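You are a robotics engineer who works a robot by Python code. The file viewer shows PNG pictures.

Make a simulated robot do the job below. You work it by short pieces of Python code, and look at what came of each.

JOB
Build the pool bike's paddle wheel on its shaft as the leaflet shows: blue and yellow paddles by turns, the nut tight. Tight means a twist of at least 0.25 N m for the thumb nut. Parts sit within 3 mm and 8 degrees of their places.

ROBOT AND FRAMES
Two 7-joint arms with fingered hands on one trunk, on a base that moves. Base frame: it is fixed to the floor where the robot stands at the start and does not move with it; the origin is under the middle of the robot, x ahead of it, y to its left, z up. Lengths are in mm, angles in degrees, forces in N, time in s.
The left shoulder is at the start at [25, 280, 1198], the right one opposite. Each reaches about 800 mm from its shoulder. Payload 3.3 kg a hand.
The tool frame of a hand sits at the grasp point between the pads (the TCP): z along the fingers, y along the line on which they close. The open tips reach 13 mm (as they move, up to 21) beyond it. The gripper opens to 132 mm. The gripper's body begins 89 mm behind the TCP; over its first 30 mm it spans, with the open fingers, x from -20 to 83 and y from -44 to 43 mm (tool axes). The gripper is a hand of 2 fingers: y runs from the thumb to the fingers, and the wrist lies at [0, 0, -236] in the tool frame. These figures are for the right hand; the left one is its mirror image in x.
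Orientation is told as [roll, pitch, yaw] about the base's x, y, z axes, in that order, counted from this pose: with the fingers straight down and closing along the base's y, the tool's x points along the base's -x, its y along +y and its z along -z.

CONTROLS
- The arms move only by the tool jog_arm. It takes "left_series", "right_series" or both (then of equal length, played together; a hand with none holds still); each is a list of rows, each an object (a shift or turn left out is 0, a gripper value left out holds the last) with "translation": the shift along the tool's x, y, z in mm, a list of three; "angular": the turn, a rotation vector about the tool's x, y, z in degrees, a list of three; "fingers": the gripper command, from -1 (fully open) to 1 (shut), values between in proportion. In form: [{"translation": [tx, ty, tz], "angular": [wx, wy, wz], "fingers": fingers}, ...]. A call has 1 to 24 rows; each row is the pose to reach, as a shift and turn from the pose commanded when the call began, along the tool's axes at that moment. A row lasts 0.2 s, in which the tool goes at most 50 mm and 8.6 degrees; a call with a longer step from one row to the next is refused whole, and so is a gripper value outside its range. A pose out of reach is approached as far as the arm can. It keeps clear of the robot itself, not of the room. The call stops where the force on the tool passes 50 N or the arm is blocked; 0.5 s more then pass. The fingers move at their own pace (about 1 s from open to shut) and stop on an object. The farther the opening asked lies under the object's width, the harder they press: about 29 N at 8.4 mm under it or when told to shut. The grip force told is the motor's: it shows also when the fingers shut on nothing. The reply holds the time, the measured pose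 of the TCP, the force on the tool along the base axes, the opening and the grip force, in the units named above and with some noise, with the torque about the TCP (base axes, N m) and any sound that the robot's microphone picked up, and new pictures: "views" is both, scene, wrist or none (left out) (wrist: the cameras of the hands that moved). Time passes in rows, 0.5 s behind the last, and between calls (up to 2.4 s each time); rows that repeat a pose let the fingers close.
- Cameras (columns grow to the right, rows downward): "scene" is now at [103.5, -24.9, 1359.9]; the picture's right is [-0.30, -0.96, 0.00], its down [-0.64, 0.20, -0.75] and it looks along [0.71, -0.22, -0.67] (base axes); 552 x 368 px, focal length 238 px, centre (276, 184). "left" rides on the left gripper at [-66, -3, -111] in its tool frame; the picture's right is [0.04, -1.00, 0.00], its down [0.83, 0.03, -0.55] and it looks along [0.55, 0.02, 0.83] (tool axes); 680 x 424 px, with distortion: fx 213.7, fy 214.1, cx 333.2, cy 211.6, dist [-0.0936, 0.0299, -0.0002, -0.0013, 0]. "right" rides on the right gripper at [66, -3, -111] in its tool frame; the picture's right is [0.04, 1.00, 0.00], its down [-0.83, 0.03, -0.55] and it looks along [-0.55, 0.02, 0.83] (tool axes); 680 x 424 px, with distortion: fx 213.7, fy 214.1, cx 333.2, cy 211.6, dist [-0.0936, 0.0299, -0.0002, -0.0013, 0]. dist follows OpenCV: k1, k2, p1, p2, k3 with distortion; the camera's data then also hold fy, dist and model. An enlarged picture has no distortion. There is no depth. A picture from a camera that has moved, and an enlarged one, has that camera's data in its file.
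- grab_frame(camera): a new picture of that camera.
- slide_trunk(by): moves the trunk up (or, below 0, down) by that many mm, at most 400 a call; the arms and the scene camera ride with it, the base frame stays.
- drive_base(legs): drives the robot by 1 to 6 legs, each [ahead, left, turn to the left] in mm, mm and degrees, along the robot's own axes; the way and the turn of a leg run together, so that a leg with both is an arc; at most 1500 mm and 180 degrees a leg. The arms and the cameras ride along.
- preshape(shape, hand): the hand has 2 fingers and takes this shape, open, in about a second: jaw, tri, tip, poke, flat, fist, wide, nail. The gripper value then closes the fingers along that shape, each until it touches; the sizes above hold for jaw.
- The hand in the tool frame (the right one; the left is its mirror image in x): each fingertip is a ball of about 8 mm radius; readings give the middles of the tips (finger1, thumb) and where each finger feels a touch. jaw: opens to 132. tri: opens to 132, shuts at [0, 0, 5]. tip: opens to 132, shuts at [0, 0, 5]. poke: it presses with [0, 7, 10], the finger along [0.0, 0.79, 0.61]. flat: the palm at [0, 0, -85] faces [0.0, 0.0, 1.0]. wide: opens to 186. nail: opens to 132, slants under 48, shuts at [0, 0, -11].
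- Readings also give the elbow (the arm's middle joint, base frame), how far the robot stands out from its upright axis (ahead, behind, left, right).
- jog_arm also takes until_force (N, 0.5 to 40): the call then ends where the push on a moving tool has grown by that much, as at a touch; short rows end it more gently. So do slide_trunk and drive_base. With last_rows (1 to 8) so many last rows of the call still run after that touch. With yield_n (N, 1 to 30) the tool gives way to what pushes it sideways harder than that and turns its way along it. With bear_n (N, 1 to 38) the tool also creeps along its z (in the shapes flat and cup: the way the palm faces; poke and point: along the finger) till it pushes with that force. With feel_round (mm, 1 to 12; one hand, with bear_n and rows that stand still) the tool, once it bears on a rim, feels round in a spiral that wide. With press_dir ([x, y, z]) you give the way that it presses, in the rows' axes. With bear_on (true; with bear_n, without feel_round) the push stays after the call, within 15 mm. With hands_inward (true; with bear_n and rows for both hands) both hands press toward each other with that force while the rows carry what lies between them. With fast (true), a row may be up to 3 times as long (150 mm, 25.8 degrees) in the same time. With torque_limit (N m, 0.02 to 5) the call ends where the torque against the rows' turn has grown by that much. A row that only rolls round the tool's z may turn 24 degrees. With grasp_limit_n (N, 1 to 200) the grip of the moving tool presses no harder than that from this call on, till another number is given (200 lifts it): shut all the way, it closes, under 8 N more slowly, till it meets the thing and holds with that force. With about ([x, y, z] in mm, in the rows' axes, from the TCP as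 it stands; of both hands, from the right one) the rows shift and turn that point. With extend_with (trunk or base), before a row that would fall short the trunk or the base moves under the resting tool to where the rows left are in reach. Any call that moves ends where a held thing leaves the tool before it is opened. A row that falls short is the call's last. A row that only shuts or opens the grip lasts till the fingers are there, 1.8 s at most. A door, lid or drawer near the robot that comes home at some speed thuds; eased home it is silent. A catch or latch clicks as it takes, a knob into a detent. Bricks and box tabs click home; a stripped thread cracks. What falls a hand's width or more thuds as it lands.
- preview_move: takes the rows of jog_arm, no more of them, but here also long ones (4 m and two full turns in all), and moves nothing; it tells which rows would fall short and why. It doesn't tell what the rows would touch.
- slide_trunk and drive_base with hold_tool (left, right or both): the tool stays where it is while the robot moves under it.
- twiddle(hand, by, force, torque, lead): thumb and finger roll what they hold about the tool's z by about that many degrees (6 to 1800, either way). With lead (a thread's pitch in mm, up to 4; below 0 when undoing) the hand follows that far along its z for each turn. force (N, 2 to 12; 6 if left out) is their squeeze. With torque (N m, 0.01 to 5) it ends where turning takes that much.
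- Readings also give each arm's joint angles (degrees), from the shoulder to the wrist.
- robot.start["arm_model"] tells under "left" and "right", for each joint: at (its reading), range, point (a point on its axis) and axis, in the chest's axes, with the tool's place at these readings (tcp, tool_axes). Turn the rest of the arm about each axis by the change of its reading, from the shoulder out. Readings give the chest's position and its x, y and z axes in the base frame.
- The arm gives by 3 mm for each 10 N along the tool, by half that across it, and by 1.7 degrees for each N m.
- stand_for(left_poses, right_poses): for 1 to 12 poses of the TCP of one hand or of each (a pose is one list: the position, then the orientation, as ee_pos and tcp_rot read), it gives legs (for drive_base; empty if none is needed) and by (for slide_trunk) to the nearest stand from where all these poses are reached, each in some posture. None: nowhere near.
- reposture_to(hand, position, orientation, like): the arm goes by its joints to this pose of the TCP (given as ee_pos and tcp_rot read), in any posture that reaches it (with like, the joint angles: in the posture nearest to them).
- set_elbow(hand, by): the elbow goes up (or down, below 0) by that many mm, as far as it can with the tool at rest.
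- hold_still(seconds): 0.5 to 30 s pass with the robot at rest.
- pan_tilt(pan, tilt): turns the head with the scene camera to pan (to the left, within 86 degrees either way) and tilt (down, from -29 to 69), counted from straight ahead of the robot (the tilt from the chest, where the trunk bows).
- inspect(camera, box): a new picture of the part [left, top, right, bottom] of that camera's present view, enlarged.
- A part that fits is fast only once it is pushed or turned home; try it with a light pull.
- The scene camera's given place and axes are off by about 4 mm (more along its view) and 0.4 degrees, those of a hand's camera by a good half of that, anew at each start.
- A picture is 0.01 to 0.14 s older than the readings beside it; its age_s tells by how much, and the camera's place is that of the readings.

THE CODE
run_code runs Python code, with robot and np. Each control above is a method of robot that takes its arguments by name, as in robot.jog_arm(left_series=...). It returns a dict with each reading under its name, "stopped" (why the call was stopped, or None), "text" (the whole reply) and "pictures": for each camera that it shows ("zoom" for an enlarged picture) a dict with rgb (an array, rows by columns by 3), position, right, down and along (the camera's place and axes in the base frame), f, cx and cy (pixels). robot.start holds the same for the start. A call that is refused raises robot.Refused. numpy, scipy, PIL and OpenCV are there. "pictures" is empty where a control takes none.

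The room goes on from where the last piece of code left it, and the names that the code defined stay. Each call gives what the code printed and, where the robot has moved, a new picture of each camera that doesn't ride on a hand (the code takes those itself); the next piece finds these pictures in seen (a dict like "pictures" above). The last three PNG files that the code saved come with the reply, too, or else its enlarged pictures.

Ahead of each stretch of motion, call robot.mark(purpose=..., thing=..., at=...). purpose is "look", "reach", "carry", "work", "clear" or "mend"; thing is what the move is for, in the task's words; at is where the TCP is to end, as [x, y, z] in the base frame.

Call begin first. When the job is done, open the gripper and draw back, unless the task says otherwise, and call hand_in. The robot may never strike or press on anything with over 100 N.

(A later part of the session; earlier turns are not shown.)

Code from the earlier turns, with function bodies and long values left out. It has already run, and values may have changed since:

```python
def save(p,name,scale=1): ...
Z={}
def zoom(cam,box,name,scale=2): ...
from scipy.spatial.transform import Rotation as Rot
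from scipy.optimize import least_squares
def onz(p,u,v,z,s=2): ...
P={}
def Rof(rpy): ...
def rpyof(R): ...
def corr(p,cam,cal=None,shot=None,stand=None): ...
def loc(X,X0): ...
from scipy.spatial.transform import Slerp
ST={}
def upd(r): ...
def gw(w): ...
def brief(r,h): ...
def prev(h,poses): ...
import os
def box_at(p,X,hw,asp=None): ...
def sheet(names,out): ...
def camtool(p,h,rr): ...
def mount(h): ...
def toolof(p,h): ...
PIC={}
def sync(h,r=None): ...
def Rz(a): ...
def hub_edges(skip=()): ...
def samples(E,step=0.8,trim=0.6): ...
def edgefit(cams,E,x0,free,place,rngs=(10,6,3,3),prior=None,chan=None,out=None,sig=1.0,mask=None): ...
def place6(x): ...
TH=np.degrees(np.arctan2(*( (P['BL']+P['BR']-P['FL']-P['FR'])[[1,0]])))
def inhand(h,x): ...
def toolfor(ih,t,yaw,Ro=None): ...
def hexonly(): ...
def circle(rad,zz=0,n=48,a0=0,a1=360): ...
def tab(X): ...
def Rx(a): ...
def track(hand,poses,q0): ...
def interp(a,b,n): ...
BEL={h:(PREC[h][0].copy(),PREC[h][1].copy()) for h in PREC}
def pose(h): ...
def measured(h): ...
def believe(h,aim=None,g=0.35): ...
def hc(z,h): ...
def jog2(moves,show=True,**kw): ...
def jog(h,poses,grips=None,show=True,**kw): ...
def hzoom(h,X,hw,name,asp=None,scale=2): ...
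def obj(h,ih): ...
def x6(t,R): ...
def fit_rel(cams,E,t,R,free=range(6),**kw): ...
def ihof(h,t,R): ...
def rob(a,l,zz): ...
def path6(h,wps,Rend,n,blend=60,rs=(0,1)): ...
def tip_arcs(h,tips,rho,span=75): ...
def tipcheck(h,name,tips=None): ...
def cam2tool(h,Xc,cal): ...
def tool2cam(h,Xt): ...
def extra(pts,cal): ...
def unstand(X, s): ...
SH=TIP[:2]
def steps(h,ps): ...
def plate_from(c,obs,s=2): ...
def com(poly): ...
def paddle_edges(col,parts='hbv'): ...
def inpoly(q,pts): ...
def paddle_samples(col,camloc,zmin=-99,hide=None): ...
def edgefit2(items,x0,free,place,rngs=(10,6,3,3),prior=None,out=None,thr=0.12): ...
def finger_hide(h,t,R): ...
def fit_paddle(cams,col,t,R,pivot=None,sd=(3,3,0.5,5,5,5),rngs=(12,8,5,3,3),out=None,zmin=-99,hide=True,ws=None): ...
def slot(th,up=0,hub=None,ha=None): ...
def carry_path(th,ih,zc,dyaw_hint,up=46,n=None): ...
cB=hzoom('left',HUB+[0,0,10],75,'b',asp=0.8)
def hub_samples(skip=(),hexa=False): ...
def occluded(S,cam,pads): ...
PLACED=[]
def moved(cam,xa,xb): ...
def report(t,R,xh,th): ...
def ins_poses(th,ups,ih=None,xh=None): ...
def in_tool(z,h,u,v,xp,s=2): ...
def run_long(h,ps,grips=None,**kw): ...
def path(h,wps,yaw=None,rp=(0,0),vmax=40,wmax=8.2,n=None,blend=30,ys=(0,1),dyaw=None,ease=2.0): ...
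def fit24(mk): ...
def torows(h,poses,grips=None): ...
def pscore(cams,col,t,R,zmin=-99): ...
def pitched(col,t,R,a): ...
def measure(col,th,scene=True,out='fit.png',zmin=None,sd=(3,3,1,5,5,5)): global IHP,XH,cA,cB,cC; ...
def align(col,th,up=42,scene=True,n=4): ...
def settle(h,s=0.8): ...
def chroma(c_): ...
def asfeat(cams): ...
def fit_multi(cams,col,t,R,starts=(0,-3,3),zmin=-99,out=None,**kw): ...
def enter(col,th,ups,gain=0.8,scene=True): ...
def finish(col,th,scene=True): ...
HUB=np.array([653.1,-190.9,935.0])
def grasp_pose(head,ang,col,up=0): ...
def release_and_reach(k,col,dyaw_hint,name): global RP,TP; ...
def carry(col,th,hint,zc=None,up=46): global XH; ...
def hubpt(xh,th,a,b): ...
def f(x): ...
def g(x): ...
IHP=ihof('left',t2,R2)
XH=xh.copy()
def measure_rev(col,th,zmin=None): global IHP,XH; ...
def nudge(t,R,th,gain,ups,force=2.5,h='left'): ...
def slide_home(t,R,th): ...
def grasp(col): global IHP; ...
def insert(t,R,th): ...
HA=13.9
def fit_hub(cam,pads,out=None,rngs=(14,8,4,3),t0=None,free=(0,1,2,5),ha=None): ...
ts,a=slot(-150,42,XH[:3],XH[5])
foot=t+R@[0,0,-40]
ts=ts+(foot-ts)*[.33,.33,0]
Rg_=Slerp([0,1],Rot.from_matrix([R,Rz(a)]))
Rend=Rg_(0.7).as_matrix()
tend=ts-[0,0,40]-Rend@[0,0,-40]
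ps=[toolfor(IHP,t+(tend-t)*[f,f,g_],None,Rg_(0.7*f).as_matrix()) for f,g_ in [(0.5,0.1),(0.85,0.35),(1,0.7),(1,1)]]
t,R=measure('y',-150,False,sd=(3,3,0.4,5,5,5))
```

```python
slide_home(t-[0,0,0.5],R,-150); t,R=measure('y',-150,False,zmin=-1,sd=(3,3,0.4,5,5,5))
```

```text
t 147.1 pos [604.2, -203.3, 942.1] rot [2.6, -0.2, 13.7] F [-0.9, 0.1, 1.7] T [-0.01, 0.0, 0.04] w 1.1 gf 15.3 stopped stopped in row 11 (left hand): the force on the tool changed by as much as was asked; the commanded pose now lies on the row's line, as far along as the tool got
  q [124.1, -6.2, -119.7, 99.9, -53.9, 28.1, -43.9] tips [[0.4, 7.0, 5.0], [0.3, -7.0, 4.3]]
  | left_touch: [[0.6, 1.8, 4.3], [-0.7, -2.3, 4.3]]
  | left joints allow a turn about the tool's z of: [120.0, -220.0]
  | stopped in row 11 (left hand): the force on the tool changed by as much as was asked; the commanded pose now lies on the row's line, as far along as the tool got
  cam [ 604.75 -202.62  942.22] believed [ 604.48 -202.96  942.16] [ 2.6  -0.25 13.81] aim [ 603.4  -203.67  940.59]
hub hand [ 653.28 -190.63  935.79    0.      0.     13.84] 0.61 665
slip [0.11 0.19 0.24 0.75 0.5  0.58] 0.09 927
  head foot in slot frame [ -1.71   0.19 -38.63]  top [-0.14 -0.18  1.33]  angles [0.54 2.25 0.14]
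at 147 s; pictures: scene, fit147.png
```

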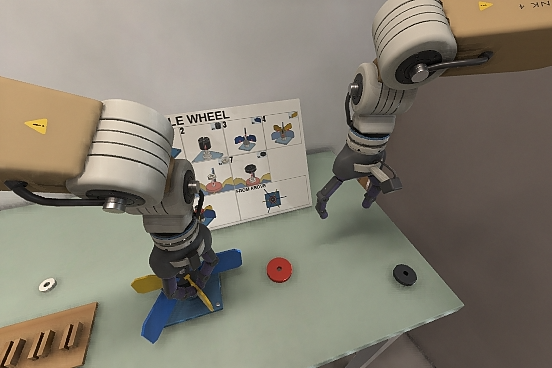

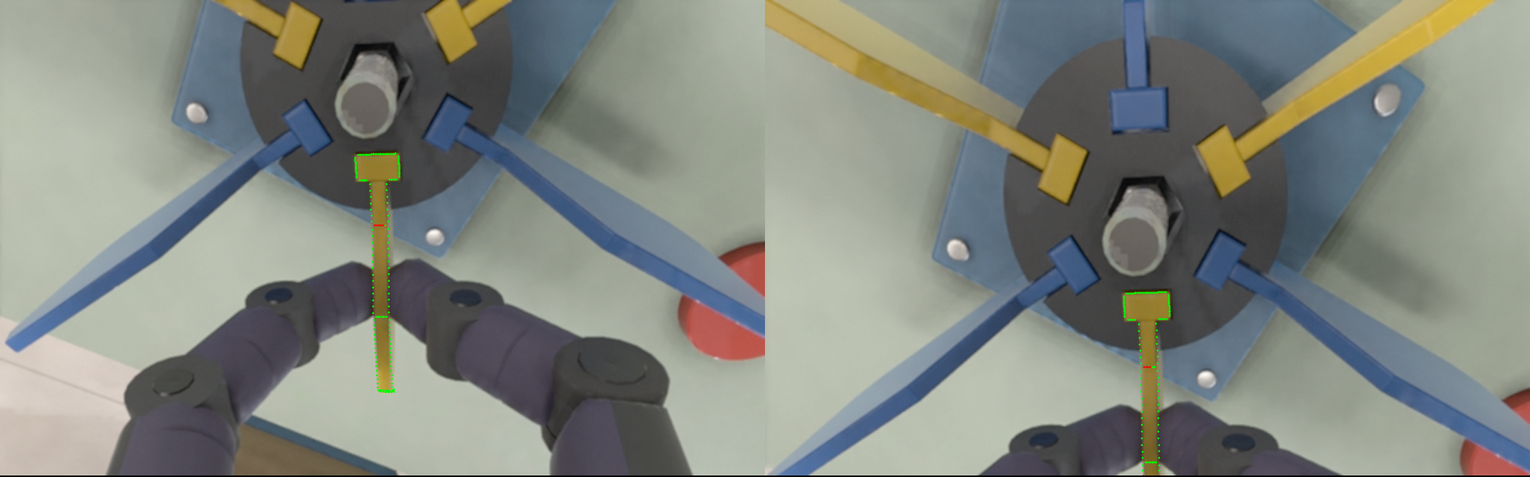

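```python
PLACED.append(('y',-150))
HD=ST['robot x, y, heading'][2]; Lrob=Rz(HD)@[0,1,0]; SHIFT=87
WASH=unstand(P['wash'],2); CAP=unstand(P['cap'],2); NUT=unstand(P['nut'],2); print(WASH,CAP,NUT)
p,R=pose('left')
robot.mark(purpose='clear',thing='yellow paddle',at=[float(p[0]),float(p[1]),1000.])
jog('left',[(p,R)],[gw(18)],show=False)
sync('right'); believe('right')
robot.mark(purpose='reach',thing='red cap',at=[float(CAP[0]),float(CAP[1]),864.])
p,R=pose('left'); tl=WASH*[1,1,0]+[0,0,905]-SHIFT*Lrob; tr=CAP*[1,1,0]+[0,0,910]-SHIFT*Lrob
psL=path('left',[[p[0],p[1],1008],[tl[0],tl[1],1000],tl],yaw=TH+30,blend=45,vmax=38); n=len(psL)
psR=path('right',[tr],yaw=TH+30,n=n)
print(n,steps('left',psL),steps('right',psR)); print(robot.preview_move(left_series=torows('left',psL),right_series=torows('right',psR))['text'])
print([np.round(tab(q[0])).tolist() for q in psL])
```

```text
[832.64  65.25 858.67] [ 585.34 -373.28  860.09] [ 417.67 -594.52  872.08]
13 (np.float64(36.096492662728444), np.float64(0.23307226804902448)) (np.float64(10.161230266607689), np.float64(2.734662526889166))
every row is in reach
left fingertips at the last pose, as now bent (base frame): [[803.0, -2.0, 899.0], [811.0, -35.0, 900.0]]
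right fingertips at the last pose, as now bent (base frame): [[549.0, -409.0, 905.0], [572.0, -503.0, 905.0]]
[[-42.0, -25.0, 953.0], [-42.0, -24.0, 982.0], [-29.0, -3.0, 1005.0], [-11.0, 27.0, 1006.0], [8.0, 58.0, 1005.0], [27.0, 89.0, 1004.0], [46.0, 119.0, 1003.0], [65.0, 150.0, 1002.0], [84.0, 181.0, 1000.0], [99.0, 205.0, 980.0], [101.0, 209.0, 945.0], [101.0, 209.0, 916.0], [101.0, 209.0, 905.0]]
at 148 s; pictures: scene
```

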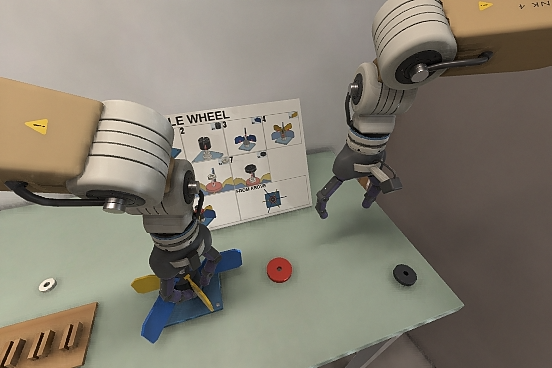

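```python
psL=path('left',[[p[0],p[1],1010],tl+(np.array([p[0],p[1],0])-tl*[1,1,0])*0.3+[0,0,95],tl],yaw=TH+30,blend=50,vmax=38); n=len(psL); psR=path('right',[tr],yaw=TH+30,n=n)
print([np.round(tab(q[0])).tolist() for q in psL])
r=jog2({'left':(psL,[gw(18)]*3+[gw(42)]*(n-3)),'right':(psR,[gw(76)]*n)},show=False); print(r['stopped'])
r=upd(robot.drive_base(legs=[[0,SHIFT,0]])); print(r['robot x, y, heading'],r['stopped'])
for h in('left','right'): sync(h,r); believe(h); print(h,BEL[h][0],rpyof(BEL[h][1]))
sc=robot.grab_frame(camera='scene')['pictures']['scene']; zoom('scene',box_at(corr(sc,'scene'),HUB,50),'wheel')
cC1=hzoom('right',CAP,85,'rcap8'); cW1=hzoom('left',WASH,45,'lwash8')
```

```text
[[-42.0, -25.0, 953.0], [-42.0, -24.0, 981.0], [-30.0, -5.0, 1005.0], [-12.0, 26.0, 1007.0], [7.0, 56.0, 1005.0], [26.0, 87.0, 1003.0], [44.0, 117.0, 999.0], [61.0, 145.0, 985.0], [76.0, 167.0, 962.0], [88.0, 187.0, 935.0], [98.0, 203.0, 913.0], [101.0, 209.0, 905.0]]
None
[291.7, -73.0, -16.4] None
left [832.59  67.4  903.87] [-0.15 -0.04 13.96]
right [ 585.31 -372.81  910.36] [-0.01  0.17 13.88]
at 152 s; pictures: scene, wheel.png, rcap8.png, lwash8.png
```

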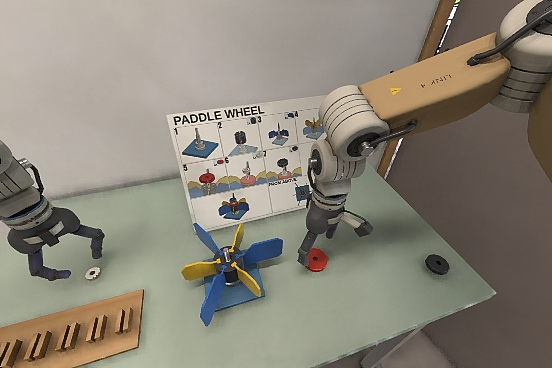

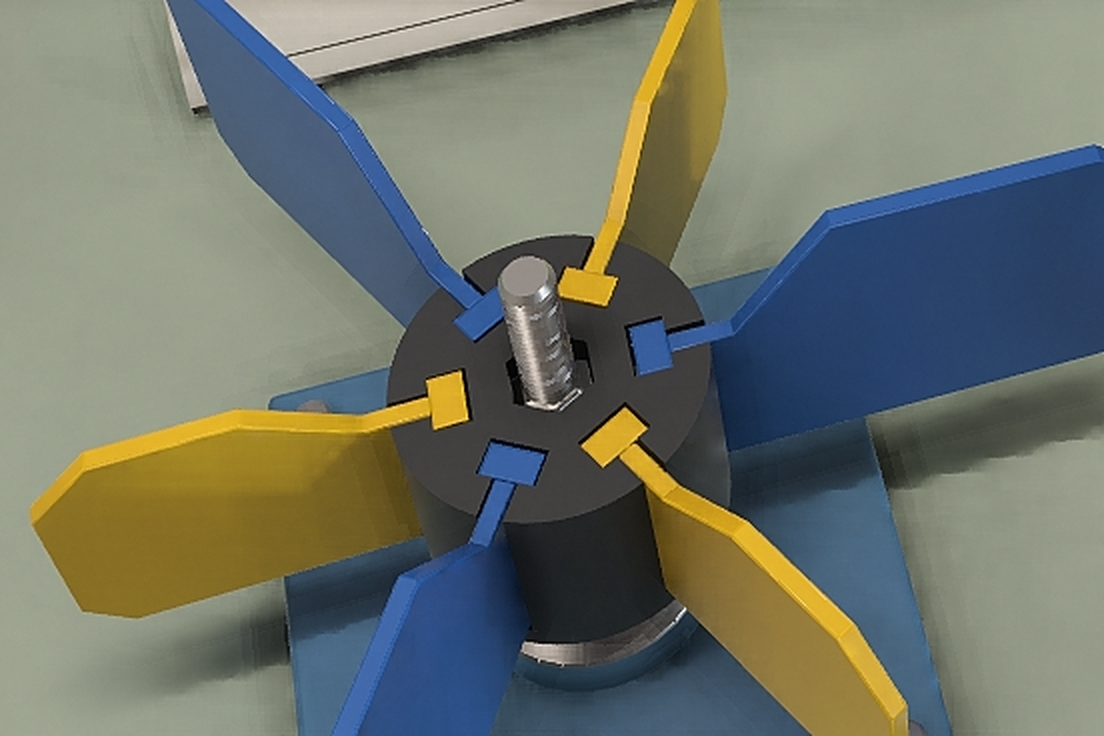

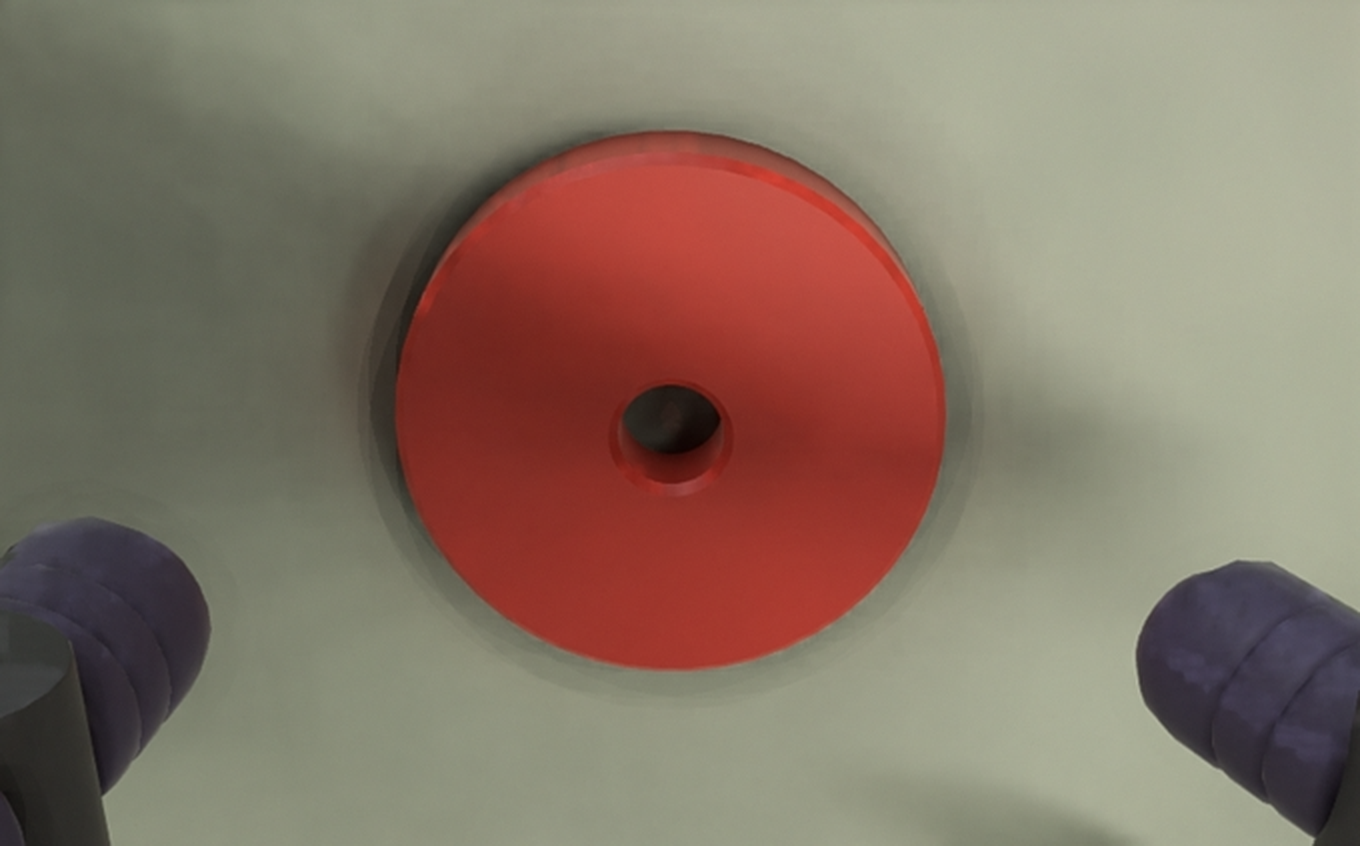

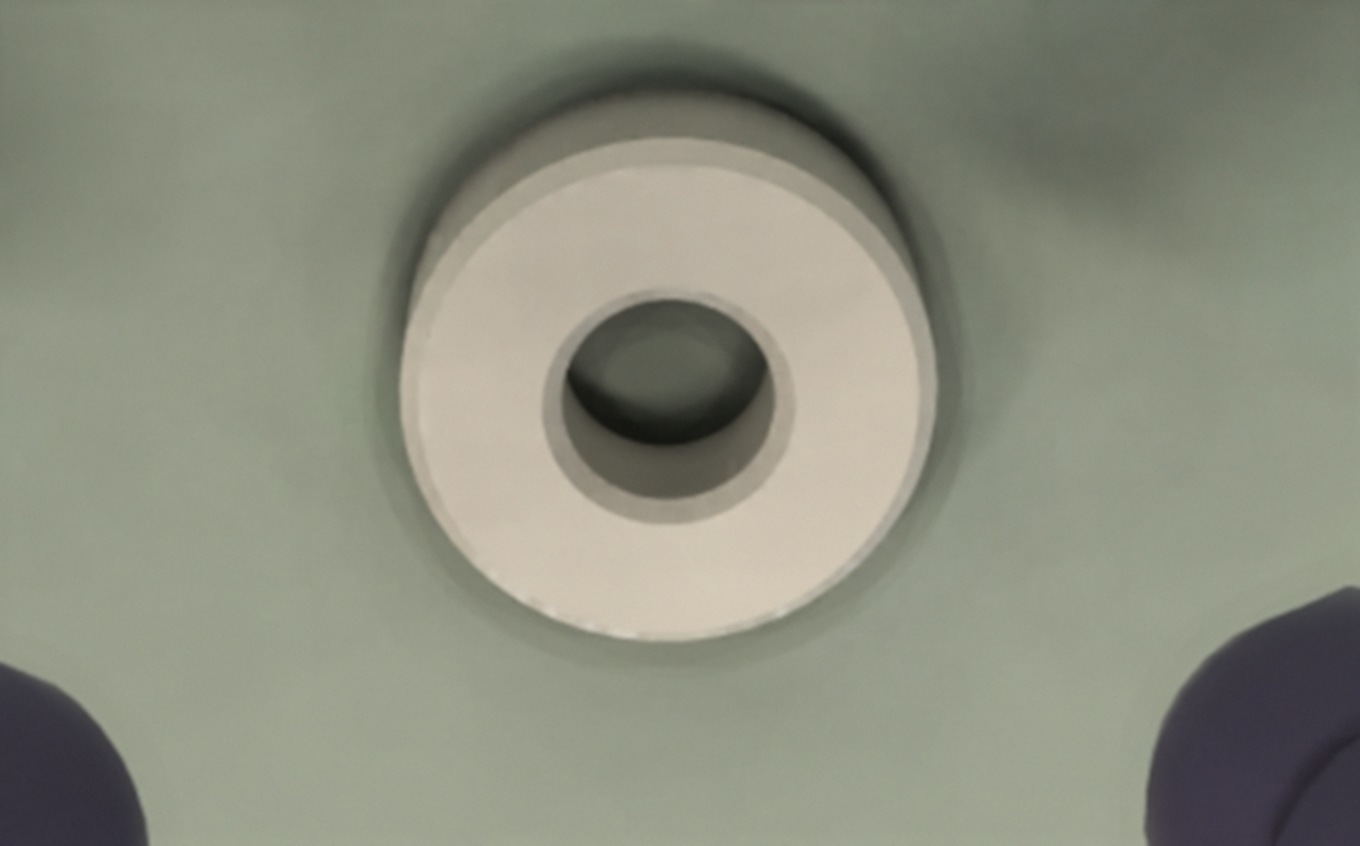

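```python
def circfit(c,pts,zz):
    X=np.array([onz(c,*uv,zz) for uv in pts]); s=least_squares(lambda x:np.hypot(X[:,0]-x[0],X[:,1]-x[1])-x[2],[*X.mean(0)[:2],10]); return s.x
zc=CAP[2]; zw=WASH[2]
print('cap rim',circfit(cC1,[(396,400),(946,410),(672,670),(680,152)],zc-0.8),'hole chamfer',circfit(cC1,[(609,436),(735,438),(672,377),(672,497)],zc),'hole',circfit(cC1,[(621,433),(724,435),(672,385),(672,484)],zc-1))
o=circfit(cC1,[(396,400),(946,410),(672,670),(680,152)],zc-0.8)
for zz in(849,850,851): print(' foot',zz,np.linalg.norm(onz(cC1,672,130,zz)[:2]-o[:2]))
print('washer rim',circfit(cW1,[(400,392),(938,380),(668,642),(668,137)],zw-0.8),'top',circfit(cW1,[(419,400),(920,390),(668,164)],zw),'hole chamfer',circfit(cW1,[(542,407),(796,402),(668,524),(668,288)],zw),'hole',circfit(cW1,[(562,400),(776,397),(668,498),(668,298)],zw-1))
o=circfit(cW1,[(400,392),(938,380),(668,642),(668,137)],zw-0.8)
for zz in(849,850,851): print(' foot',zz,np.linalg.norm(onz(cW1,668,90,zz)[:2]-o[:2]))
print(robot.preview_move(right_series=torows('right',[(np.array([585.3,-373.3,863]),Rof([0,0,TH+30])),(np.array([585.3,-373.3,1000]),Rof([0,0,TH+30])),(np.array([*SH,1000]),Rof([0,0,TH+30])),(np.array([*SH,947]),Rof([0,0,TH+30]))]))['text'])
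print(robot.preview_move(left_series=torows('left',[(np.array([832.6,65,863]),Rof([0,0,TH+30])),(np.array([832.6,65,1000]),Rof([0,0,TH+30])),(np.array([*SH,1000]),Rof([0,0,TH+30])),(np.array([*SH,955]),Rof([0,0,TH+30]))]))['text'])
```

```text
cap rim [ 586.05 -373.95   28.89] hole chamfer [ 586.13 -373.84    6.67] hole [ 586.21 -373.77    5.51]
 foot 849 28.5345927855897
 foot 850 28.762987035881185
 foot 851 28.991385033344724
washer rim [833.72  65.92  14.05] top [833.65  65.89  13.03] hole chamfer [833.66  65.92   6.59] hole [833.72  65.91   5.59]
 foot 849 13.594011239729234
 foot 850 13.911726339715335
 foot 851 14.22948103681123
every row is in reach
right fingertips at the last pose, as now bent (base frame): [[641.0, -147.0, 942.0], [663.0, -237.0, 942.0]]
left hand would fall short: row 3 (row 3: the arm would meet the robot's body; short by 11.0 mm and 0.0 degrees; another posture of the arm reaches the last pose; with extend_with the robot looks for a place from which the rows are in reach)
left fingertips at the last pose, as now bent (base frame): [[644.0, -165.0, 950.0], [658.0, -221.0, 951.0]]
at 152 s; pictures: scene
```

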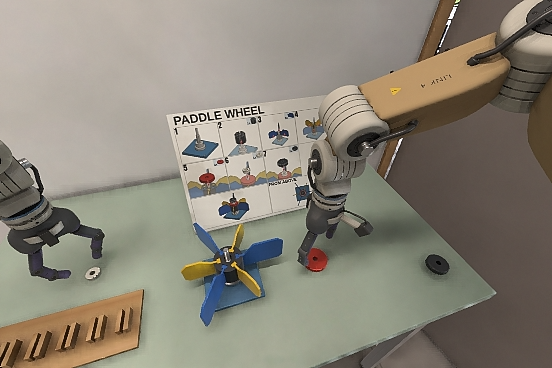

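```python
cx=np.array([586.1,-373.9]); Rr=Rof([0,0,TH+30])
ps=[(np.array([*cx,zz]),Rr) for zz in [902,888,876,870]]
jog('right',ps,[gw(70)]*4,show=False)
ps=[(np.array([*cx,zz]),Rr) for zz in [868,866.5,865,864,863,862,861,860]]
r=jog('right',ps,until_force=2,views='wrist')
c=hzoom('right',[*cx,860],120,'rcap9')
sc=robot.grab_frame(camera='scene')['pictures']['scene']; zoom('scene',box_at(corr(sc,'scene'),[*cx,865],36),'cap9')
```

```text
t 155.4 pos [587.3, -374.7, 863.6] rot [0.3, 0.1, 13.9] F [0.7, -0.1, 1.0] T [0.04, 0.03, -0.06] w 70.1 gf 0.1 stopped stopped in row 6 (right hand): the force on the tool changed by as much as was asked; the commanded pose now lies on the row's line, as far along as the tool got
  q [110.1, 21.5, -124.5, 108.6, -58.7, 8.1, 53.5] tips [[-0.1, 43.1, 5.4], [0.0, -43.0, 4.8]]
  | right_touch: [[-1.1, 44.6, 14.6], -]
  | right joints allow a turn about the tool's z of: [120.0, -230.0]
  | stopped in row 6 (right hand): the force on the tool changed by as much as was asked; the commanded pose now lies on the row's line, as far along as the tool got
  cam [ 586.83 -373.07  864.06] believed [ 587.06 -373.88  863.83] [ 0.21  0.11 13.94] aim [ 586.1 -373.9  860. ]
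at 155 s; pictures: scene, rcap9.png, cap9.png
```

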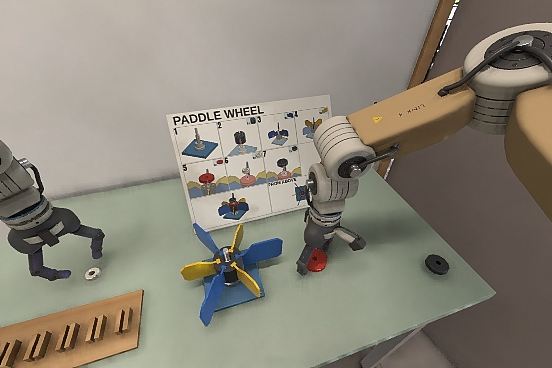

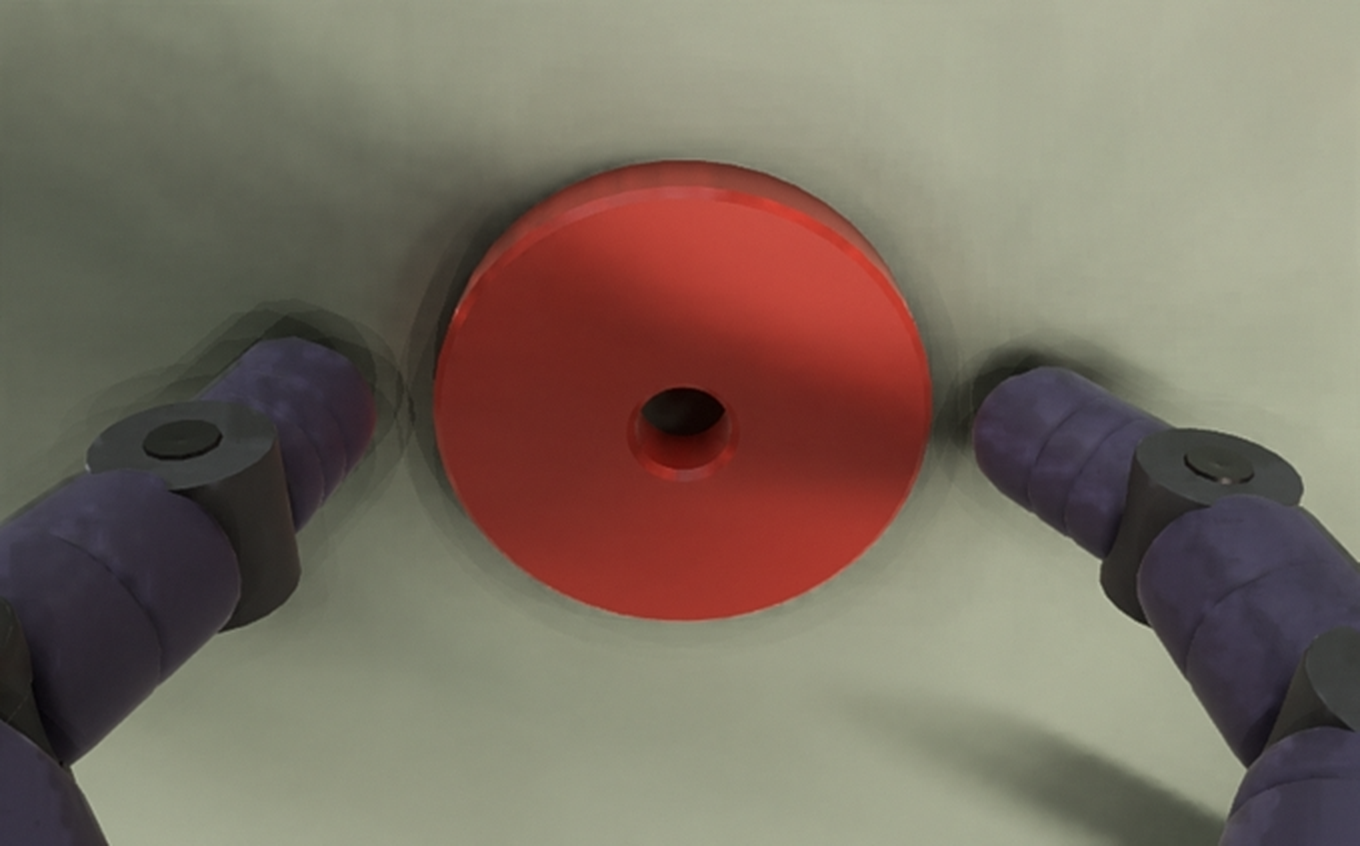

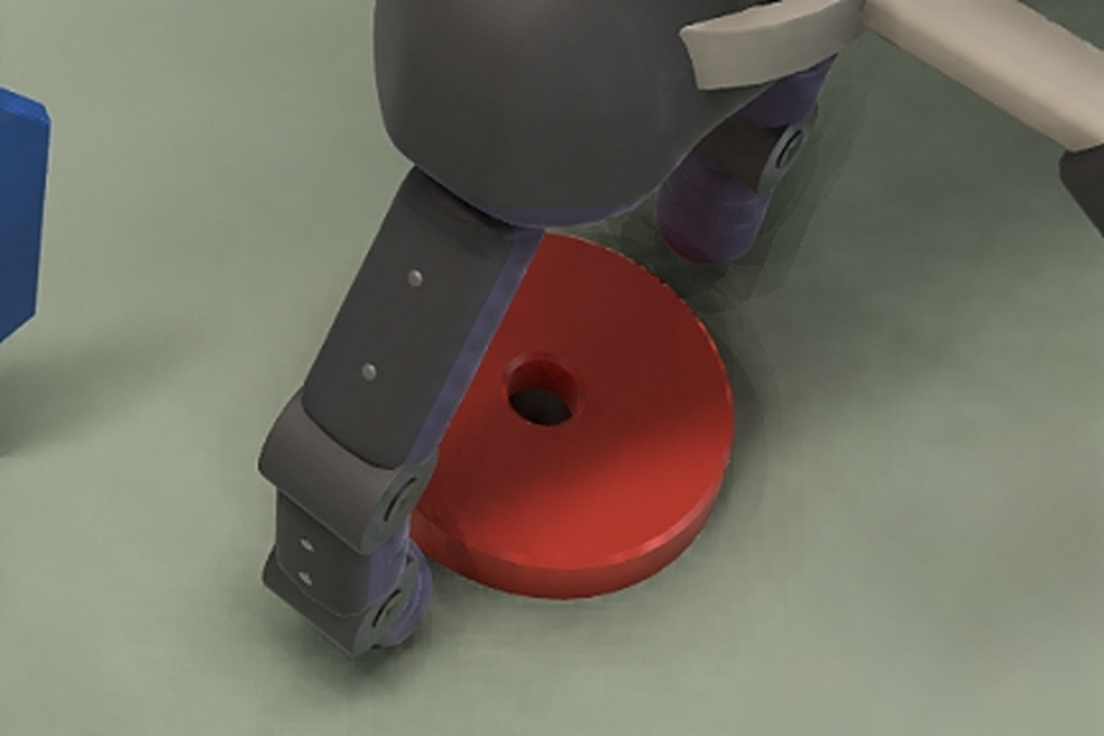

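```python
def ring_items(c,t,R,Rout,Rch,th,sig=1.5,hide_h=None):
    """visible circles of a chamfered ring; origin at the top face's centre"""
    cam=R.T@(c['position']-t); az=np.degrees(np.arctan2(cam[1],cam[0]))
    E=circle(Rch,0,24)+circle(Rout,-0.9,40)+circle(5.5,-1.1,12,az+100,az+260)
    if th: E+=circle(Rout,-th+0.6,16,az-45,az+45)
    S,D=samples(E,0.35,0.15)
    if hide_h:
        v=cam-S; v/=np.linalg.norm(v,axis=1)[:,None]; Q=S[:,None,:]+v[:,None,:]*np.arange(0.,150,2.)[None,:,None]; ok=~finger_hide(hide_h,t,R)(Q).any(1); S,D=S[ok],D[ok]
    return (c,S,D,sig,1.)
def fit_ring(cams,t,R,Rout,Rch,th,h,sd=(3,3,1,5,5),out=None,rngs=(16,10,6,3,3)):
    pl_=lambda x:(R@Rot.from_rotvec(np.radians([x[3],x[4],0])).as_matrix(),np.array(t)+R@x[:3])
    x,e,n=edgefit2([ring_items(c_,t,R,Rout,Rch,th,1.5 if c_['rgb'].shape[1]>600 else 1.,h) for c_ in cams],np.zeros(5),range(5),pl_,rngs,prior=lambda x:x/np.array(sd),out=out)
    Rn,tn=pl_(x); return tn,Rn,x,e,n
t,R,x,e,n=fit_ring([c],np.array([*cx,CAP[2]]),np.eye(3),28.9,6.65,9.6,'right'); print(x,e,n,ihof('right',t,R)[1])
p,Rt=pose('right'); d=(t-p)*[.7,.7,0]
r=jog('right',[(p+d,Rt)]*2,[gw(70),1],grasp_limit_n=6,bear_n=3,views='wrist')
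c=hzoom('right',t,120,'rcap10')
t,R,x,e,n=fit_ring([c],t,np.eye(3),28.9,6.65,9.6,'right',out='fitc.png'); IHC=ihof('right',t,R); print(x,e,n,IHC[1]); os.remove('rcap10.png')
```

```text
[-0.73  0.39 -1.63  1.92 -7.59] 0.43 1240 [1.55 0.75 5.37]
t 157.0 pos [584.9, -373.6, 863.9] rot [0.3, 0.1, 13.9] F [-0.3, 1.0, 3.3] T [0.13, 0.01, 0.02] w 52.2 gf 6.0 stopped None
  q [110.0, 21.6, -124.5, 108.9, -58.7, 7.9, 53.7] tips [[0.0, 36.4, 5.1], [0.5, -32.4, 4.0]]
  | right_touch: [[0.2, 32.8, 9.0], [-0.4, -25.8, 5.4]]
  | right joints allow a turn about the tool's z of: [120.0, -230.0]
  cam [ 584.49 -373.31  863.93] believed [ 584.7  -373.46  863.92] [ 0.26  0.13 13.84] aim [ 585.88 -373.62  863.83]
[ -0.86   1.65  -1.61   3.08 -11.01] 0.49 1170 [-0.21  1.56  7.07]
at 157 s; pictures: scene, fitc.png
```

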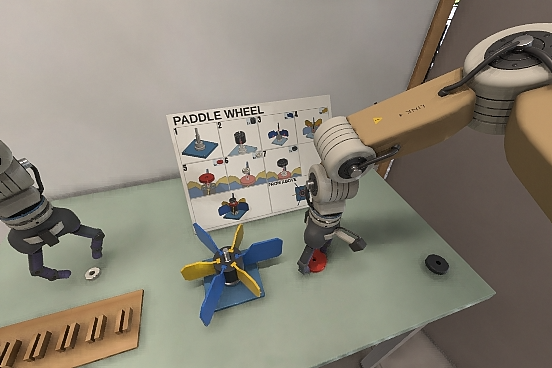

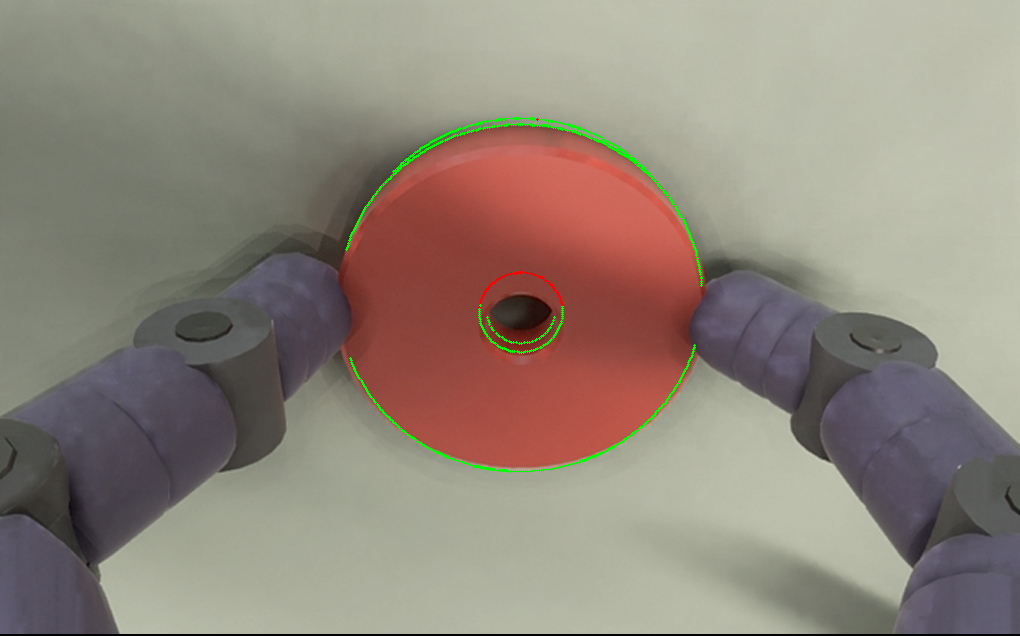

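```python
def ring_items(c,t,R,Rout,Rch,th,sig=1.5,hide_h=None):
    cam=R.T@(c['position']-t); az=np.degrees(np.arctan2(cam[1],cam[0])); tanv=np.hypot(cam[0],cam[1])/cam[2]
    sh=(th-2.2)*tanv; ha=np.degrees(np.arccos(min(0.99,sh/11)))-12
    E=circle(Rout,-0.9,30,az+85,az+275)+circle(Rout,-th+0.8,20,az-55,az+55)
    Eh=(circle(5.5,-1.1,10,az-ha,az+ha)+circle(5.5,-th+1.1,10,az+180-ha,az+180+ha)) if ha>10 else []
    S,D=samples(E,0.8,0.3)
    if Eh: S2,D2=samples(Eh,0.15,0.05); S=np.r_[S,S2]; D=np.r_[D,D2]
    if hide_h:
        v=cam-S; v/=np.linalg.norm(v,axis=1)[:,None]; Q=S[:,None,:]+v[:,None,:]*np.arange(0.,150,2.)[None,:,None]; ok=~finger_hide(hide_h,t,R)(Q).any(1); S,D=S[ok],D[ok]
    return (c,S,D,sig,1.)
p,Rt=pose('right'); t0=p+Rt@[0,2.3,4]
t,R,x,e,n=fit_ring([c],t0,np.eye(3),28.9,6.65,9.8,'right',sd=(3,3,1,1,1),rngs=(12,8,5,3,3)); IHC=ihof('right',t,R); print('on table',x,e,n,IHC[1])
robot.mark(purpose='carry',thing='red cap',at=[float(SH[0]),float(SH[1]),949.])
r=jog('right',[(p+[0,0,u],Rt) for u in (3,9,16)],views='wrist')
t,R=obj('right',IHC); c=hzoom('right',t,120,'rcap11')
t,R,x,e,n=fit_ring([c],t,R,28.9,6.65,9.8,'right',out='fitc.png',rngs=(12,8,5,3,3)); print(x,e,n,ihof('right',t,R)[1])
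```

```text
on table [ 0.81 -0.47  1.03 -0.44  0.7 ] 0.11 795 [-0.67  1.65  2.96]
t 157.9 pos [585.7, -371.9, 879.6] rot [0.2, 0.1, 13.9] F [-0.4, -0.6, 0.1] T [-0.03, -0.02, -0.01] w 50.9 gf 6.1 stopped None
  q [112.1, 22.0, -123.3, 110.2, -60.1, 9.5, 54.6] tips [[0.2, 34.2, 5.6], [0.6, -32.9, 4.9]]
  | right_touch: [[0.6, 29.2, 6.2], [0.0, -26.0, 5.6]]
  | right joints allow a turn about the tool's z of: [120.0, -230.0]
  cam [ 585.54 -372.04  879.18] believed [ 585.02 -372.94  879.73] [ 0.21  0.12 13.85] aim [ 584.7  -373.46  879.92]
[-0.02 -0.26 -0.42 -0.1   0.29] 0.08 797 [-0.59  1.4   3.38]
at 158 s; pictures: scene, rcap11.png, fitc.png
```

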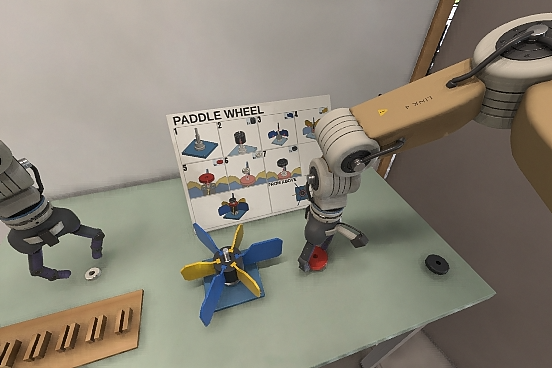

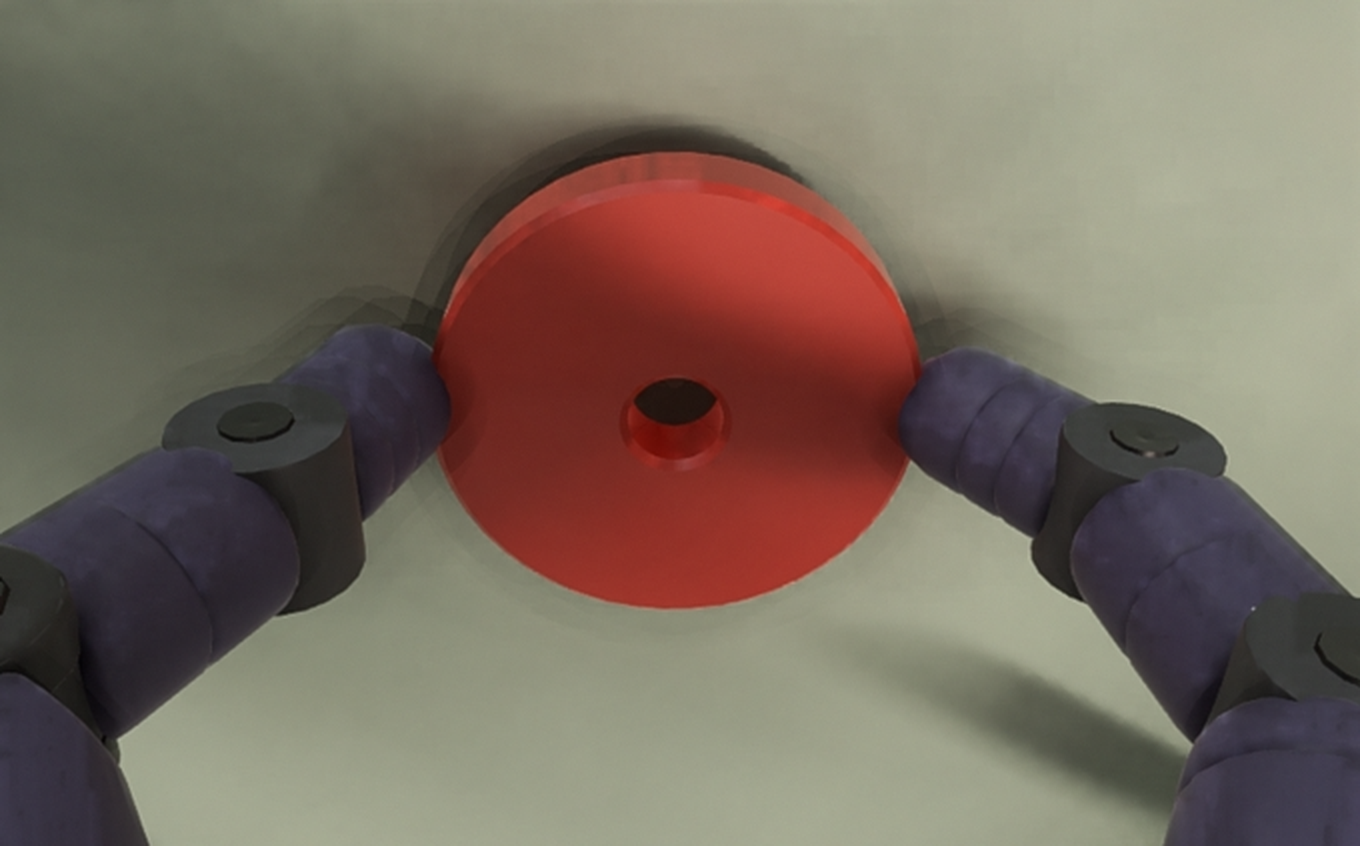

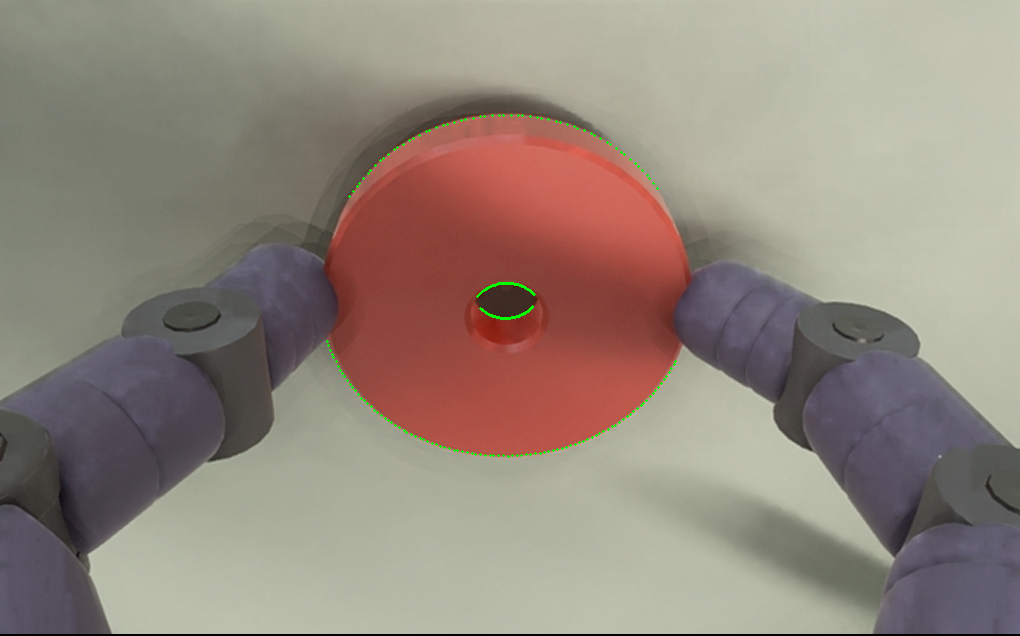

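```python
IHC=ihof('right',t,R); p,Rt=pose('right')
AXS=np.array([652.6,-190.5]); TIPZ=965.4
pt=np.array([*AXS,TIPZ+5+9.8])-Rt@IHC[1]
ps=path('right',[[p[0],p[1],1000],[pt[0],pt[1],1000],pt],yaw=rpyof(Rt)[2],rp=rpyof(Rt)[:2],blend=45,vmax=28,ease=2.5); print(len(ps),[np.round(tab(q[0])).tolist() for q in ps])
prev('right',ps)
r=jog('right',ps,views='wrist'); save(PIC['right'],'r9.png',1.5)
t,R=obj('right',IHC); c=hzoom('right',t,120,'rcap12')
t,R,x,e,n=fit_ring([c],t,R,28.9,6.65,9.8,'right',rngs=(12,8,5,3,3)); print(x,e,n,ihof('right',t,R)[1]); IHC=ihof('right',t,R); os.remove('rcap12.png')
cP=hzoom('right',[*AXS,880],150,'rwheel')
sc=robot.grab_frame(camera='scene')['pictures']['scene']; zoom('scene',box_at(corr(sc,'scene'),[*AXS,940],55),'cap12'); cS=corr(Z['cap12'],'scene')
```

```text
14 [[-14.0, -193.0, 886.0], [-14.0, -193.0, 903.0], [-14.0, -193.0, 929.0], [-14.0, -193.0, 955.0], [-14.0, -188.0, 980.0], [-12.0, -169.0, 997.0], [-10.0, -143.0, 1000.0], [-8.0, -117.0, 1000.0], [-6.0, -91.0, 1000.0], [-4.0, -65.0, 1000.0], [-2.0, -39.0, 1000.0], [-0.0, -13.0, 998.0], [0.0, -1.0, 990.0], [0.0, -1.0, 984.0]]
every row is in reach
right fingertips at the last pose, as now bent (base frame): [[643.0, -159.0, 978.0], [660.0, -225.0, 978.0]]
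t 161.7 pos [652.7, -193.9, 983.8] rot [0.0, 0.2, 13.8] F [0.1, -0.2, -0.2] T [-0.02, -0.01, -0.02] w 51.2 gf 5.8 stopped None
  q [121.8, -11.8, -112.9, 78.5, -66.8, 34.7, 60.9] tips [[0.2, 34.2, 5.6], [0.6, -32.9, 4.9]]
  | right_touch: [[0.6, 29.7, 6.4], [0.2, -26.3, 4.6]]
  | right joints allow a turn about the tool's z of: [120.0, -40.0]
  cam [ 651.95 -194.03  982.89] believed [ 652.36 -192.69  983.5 ] [ 0.14  0.16 13.85] aim [ 652.37 -192.01  983.58]
[ 0.05 -0.08  0.11 -0.08  0.16] 0.09 796 [-0.62  1.31  3.28]
at 162 s; pictures: scene, r9.png, rwheel.png, cap12.png
```

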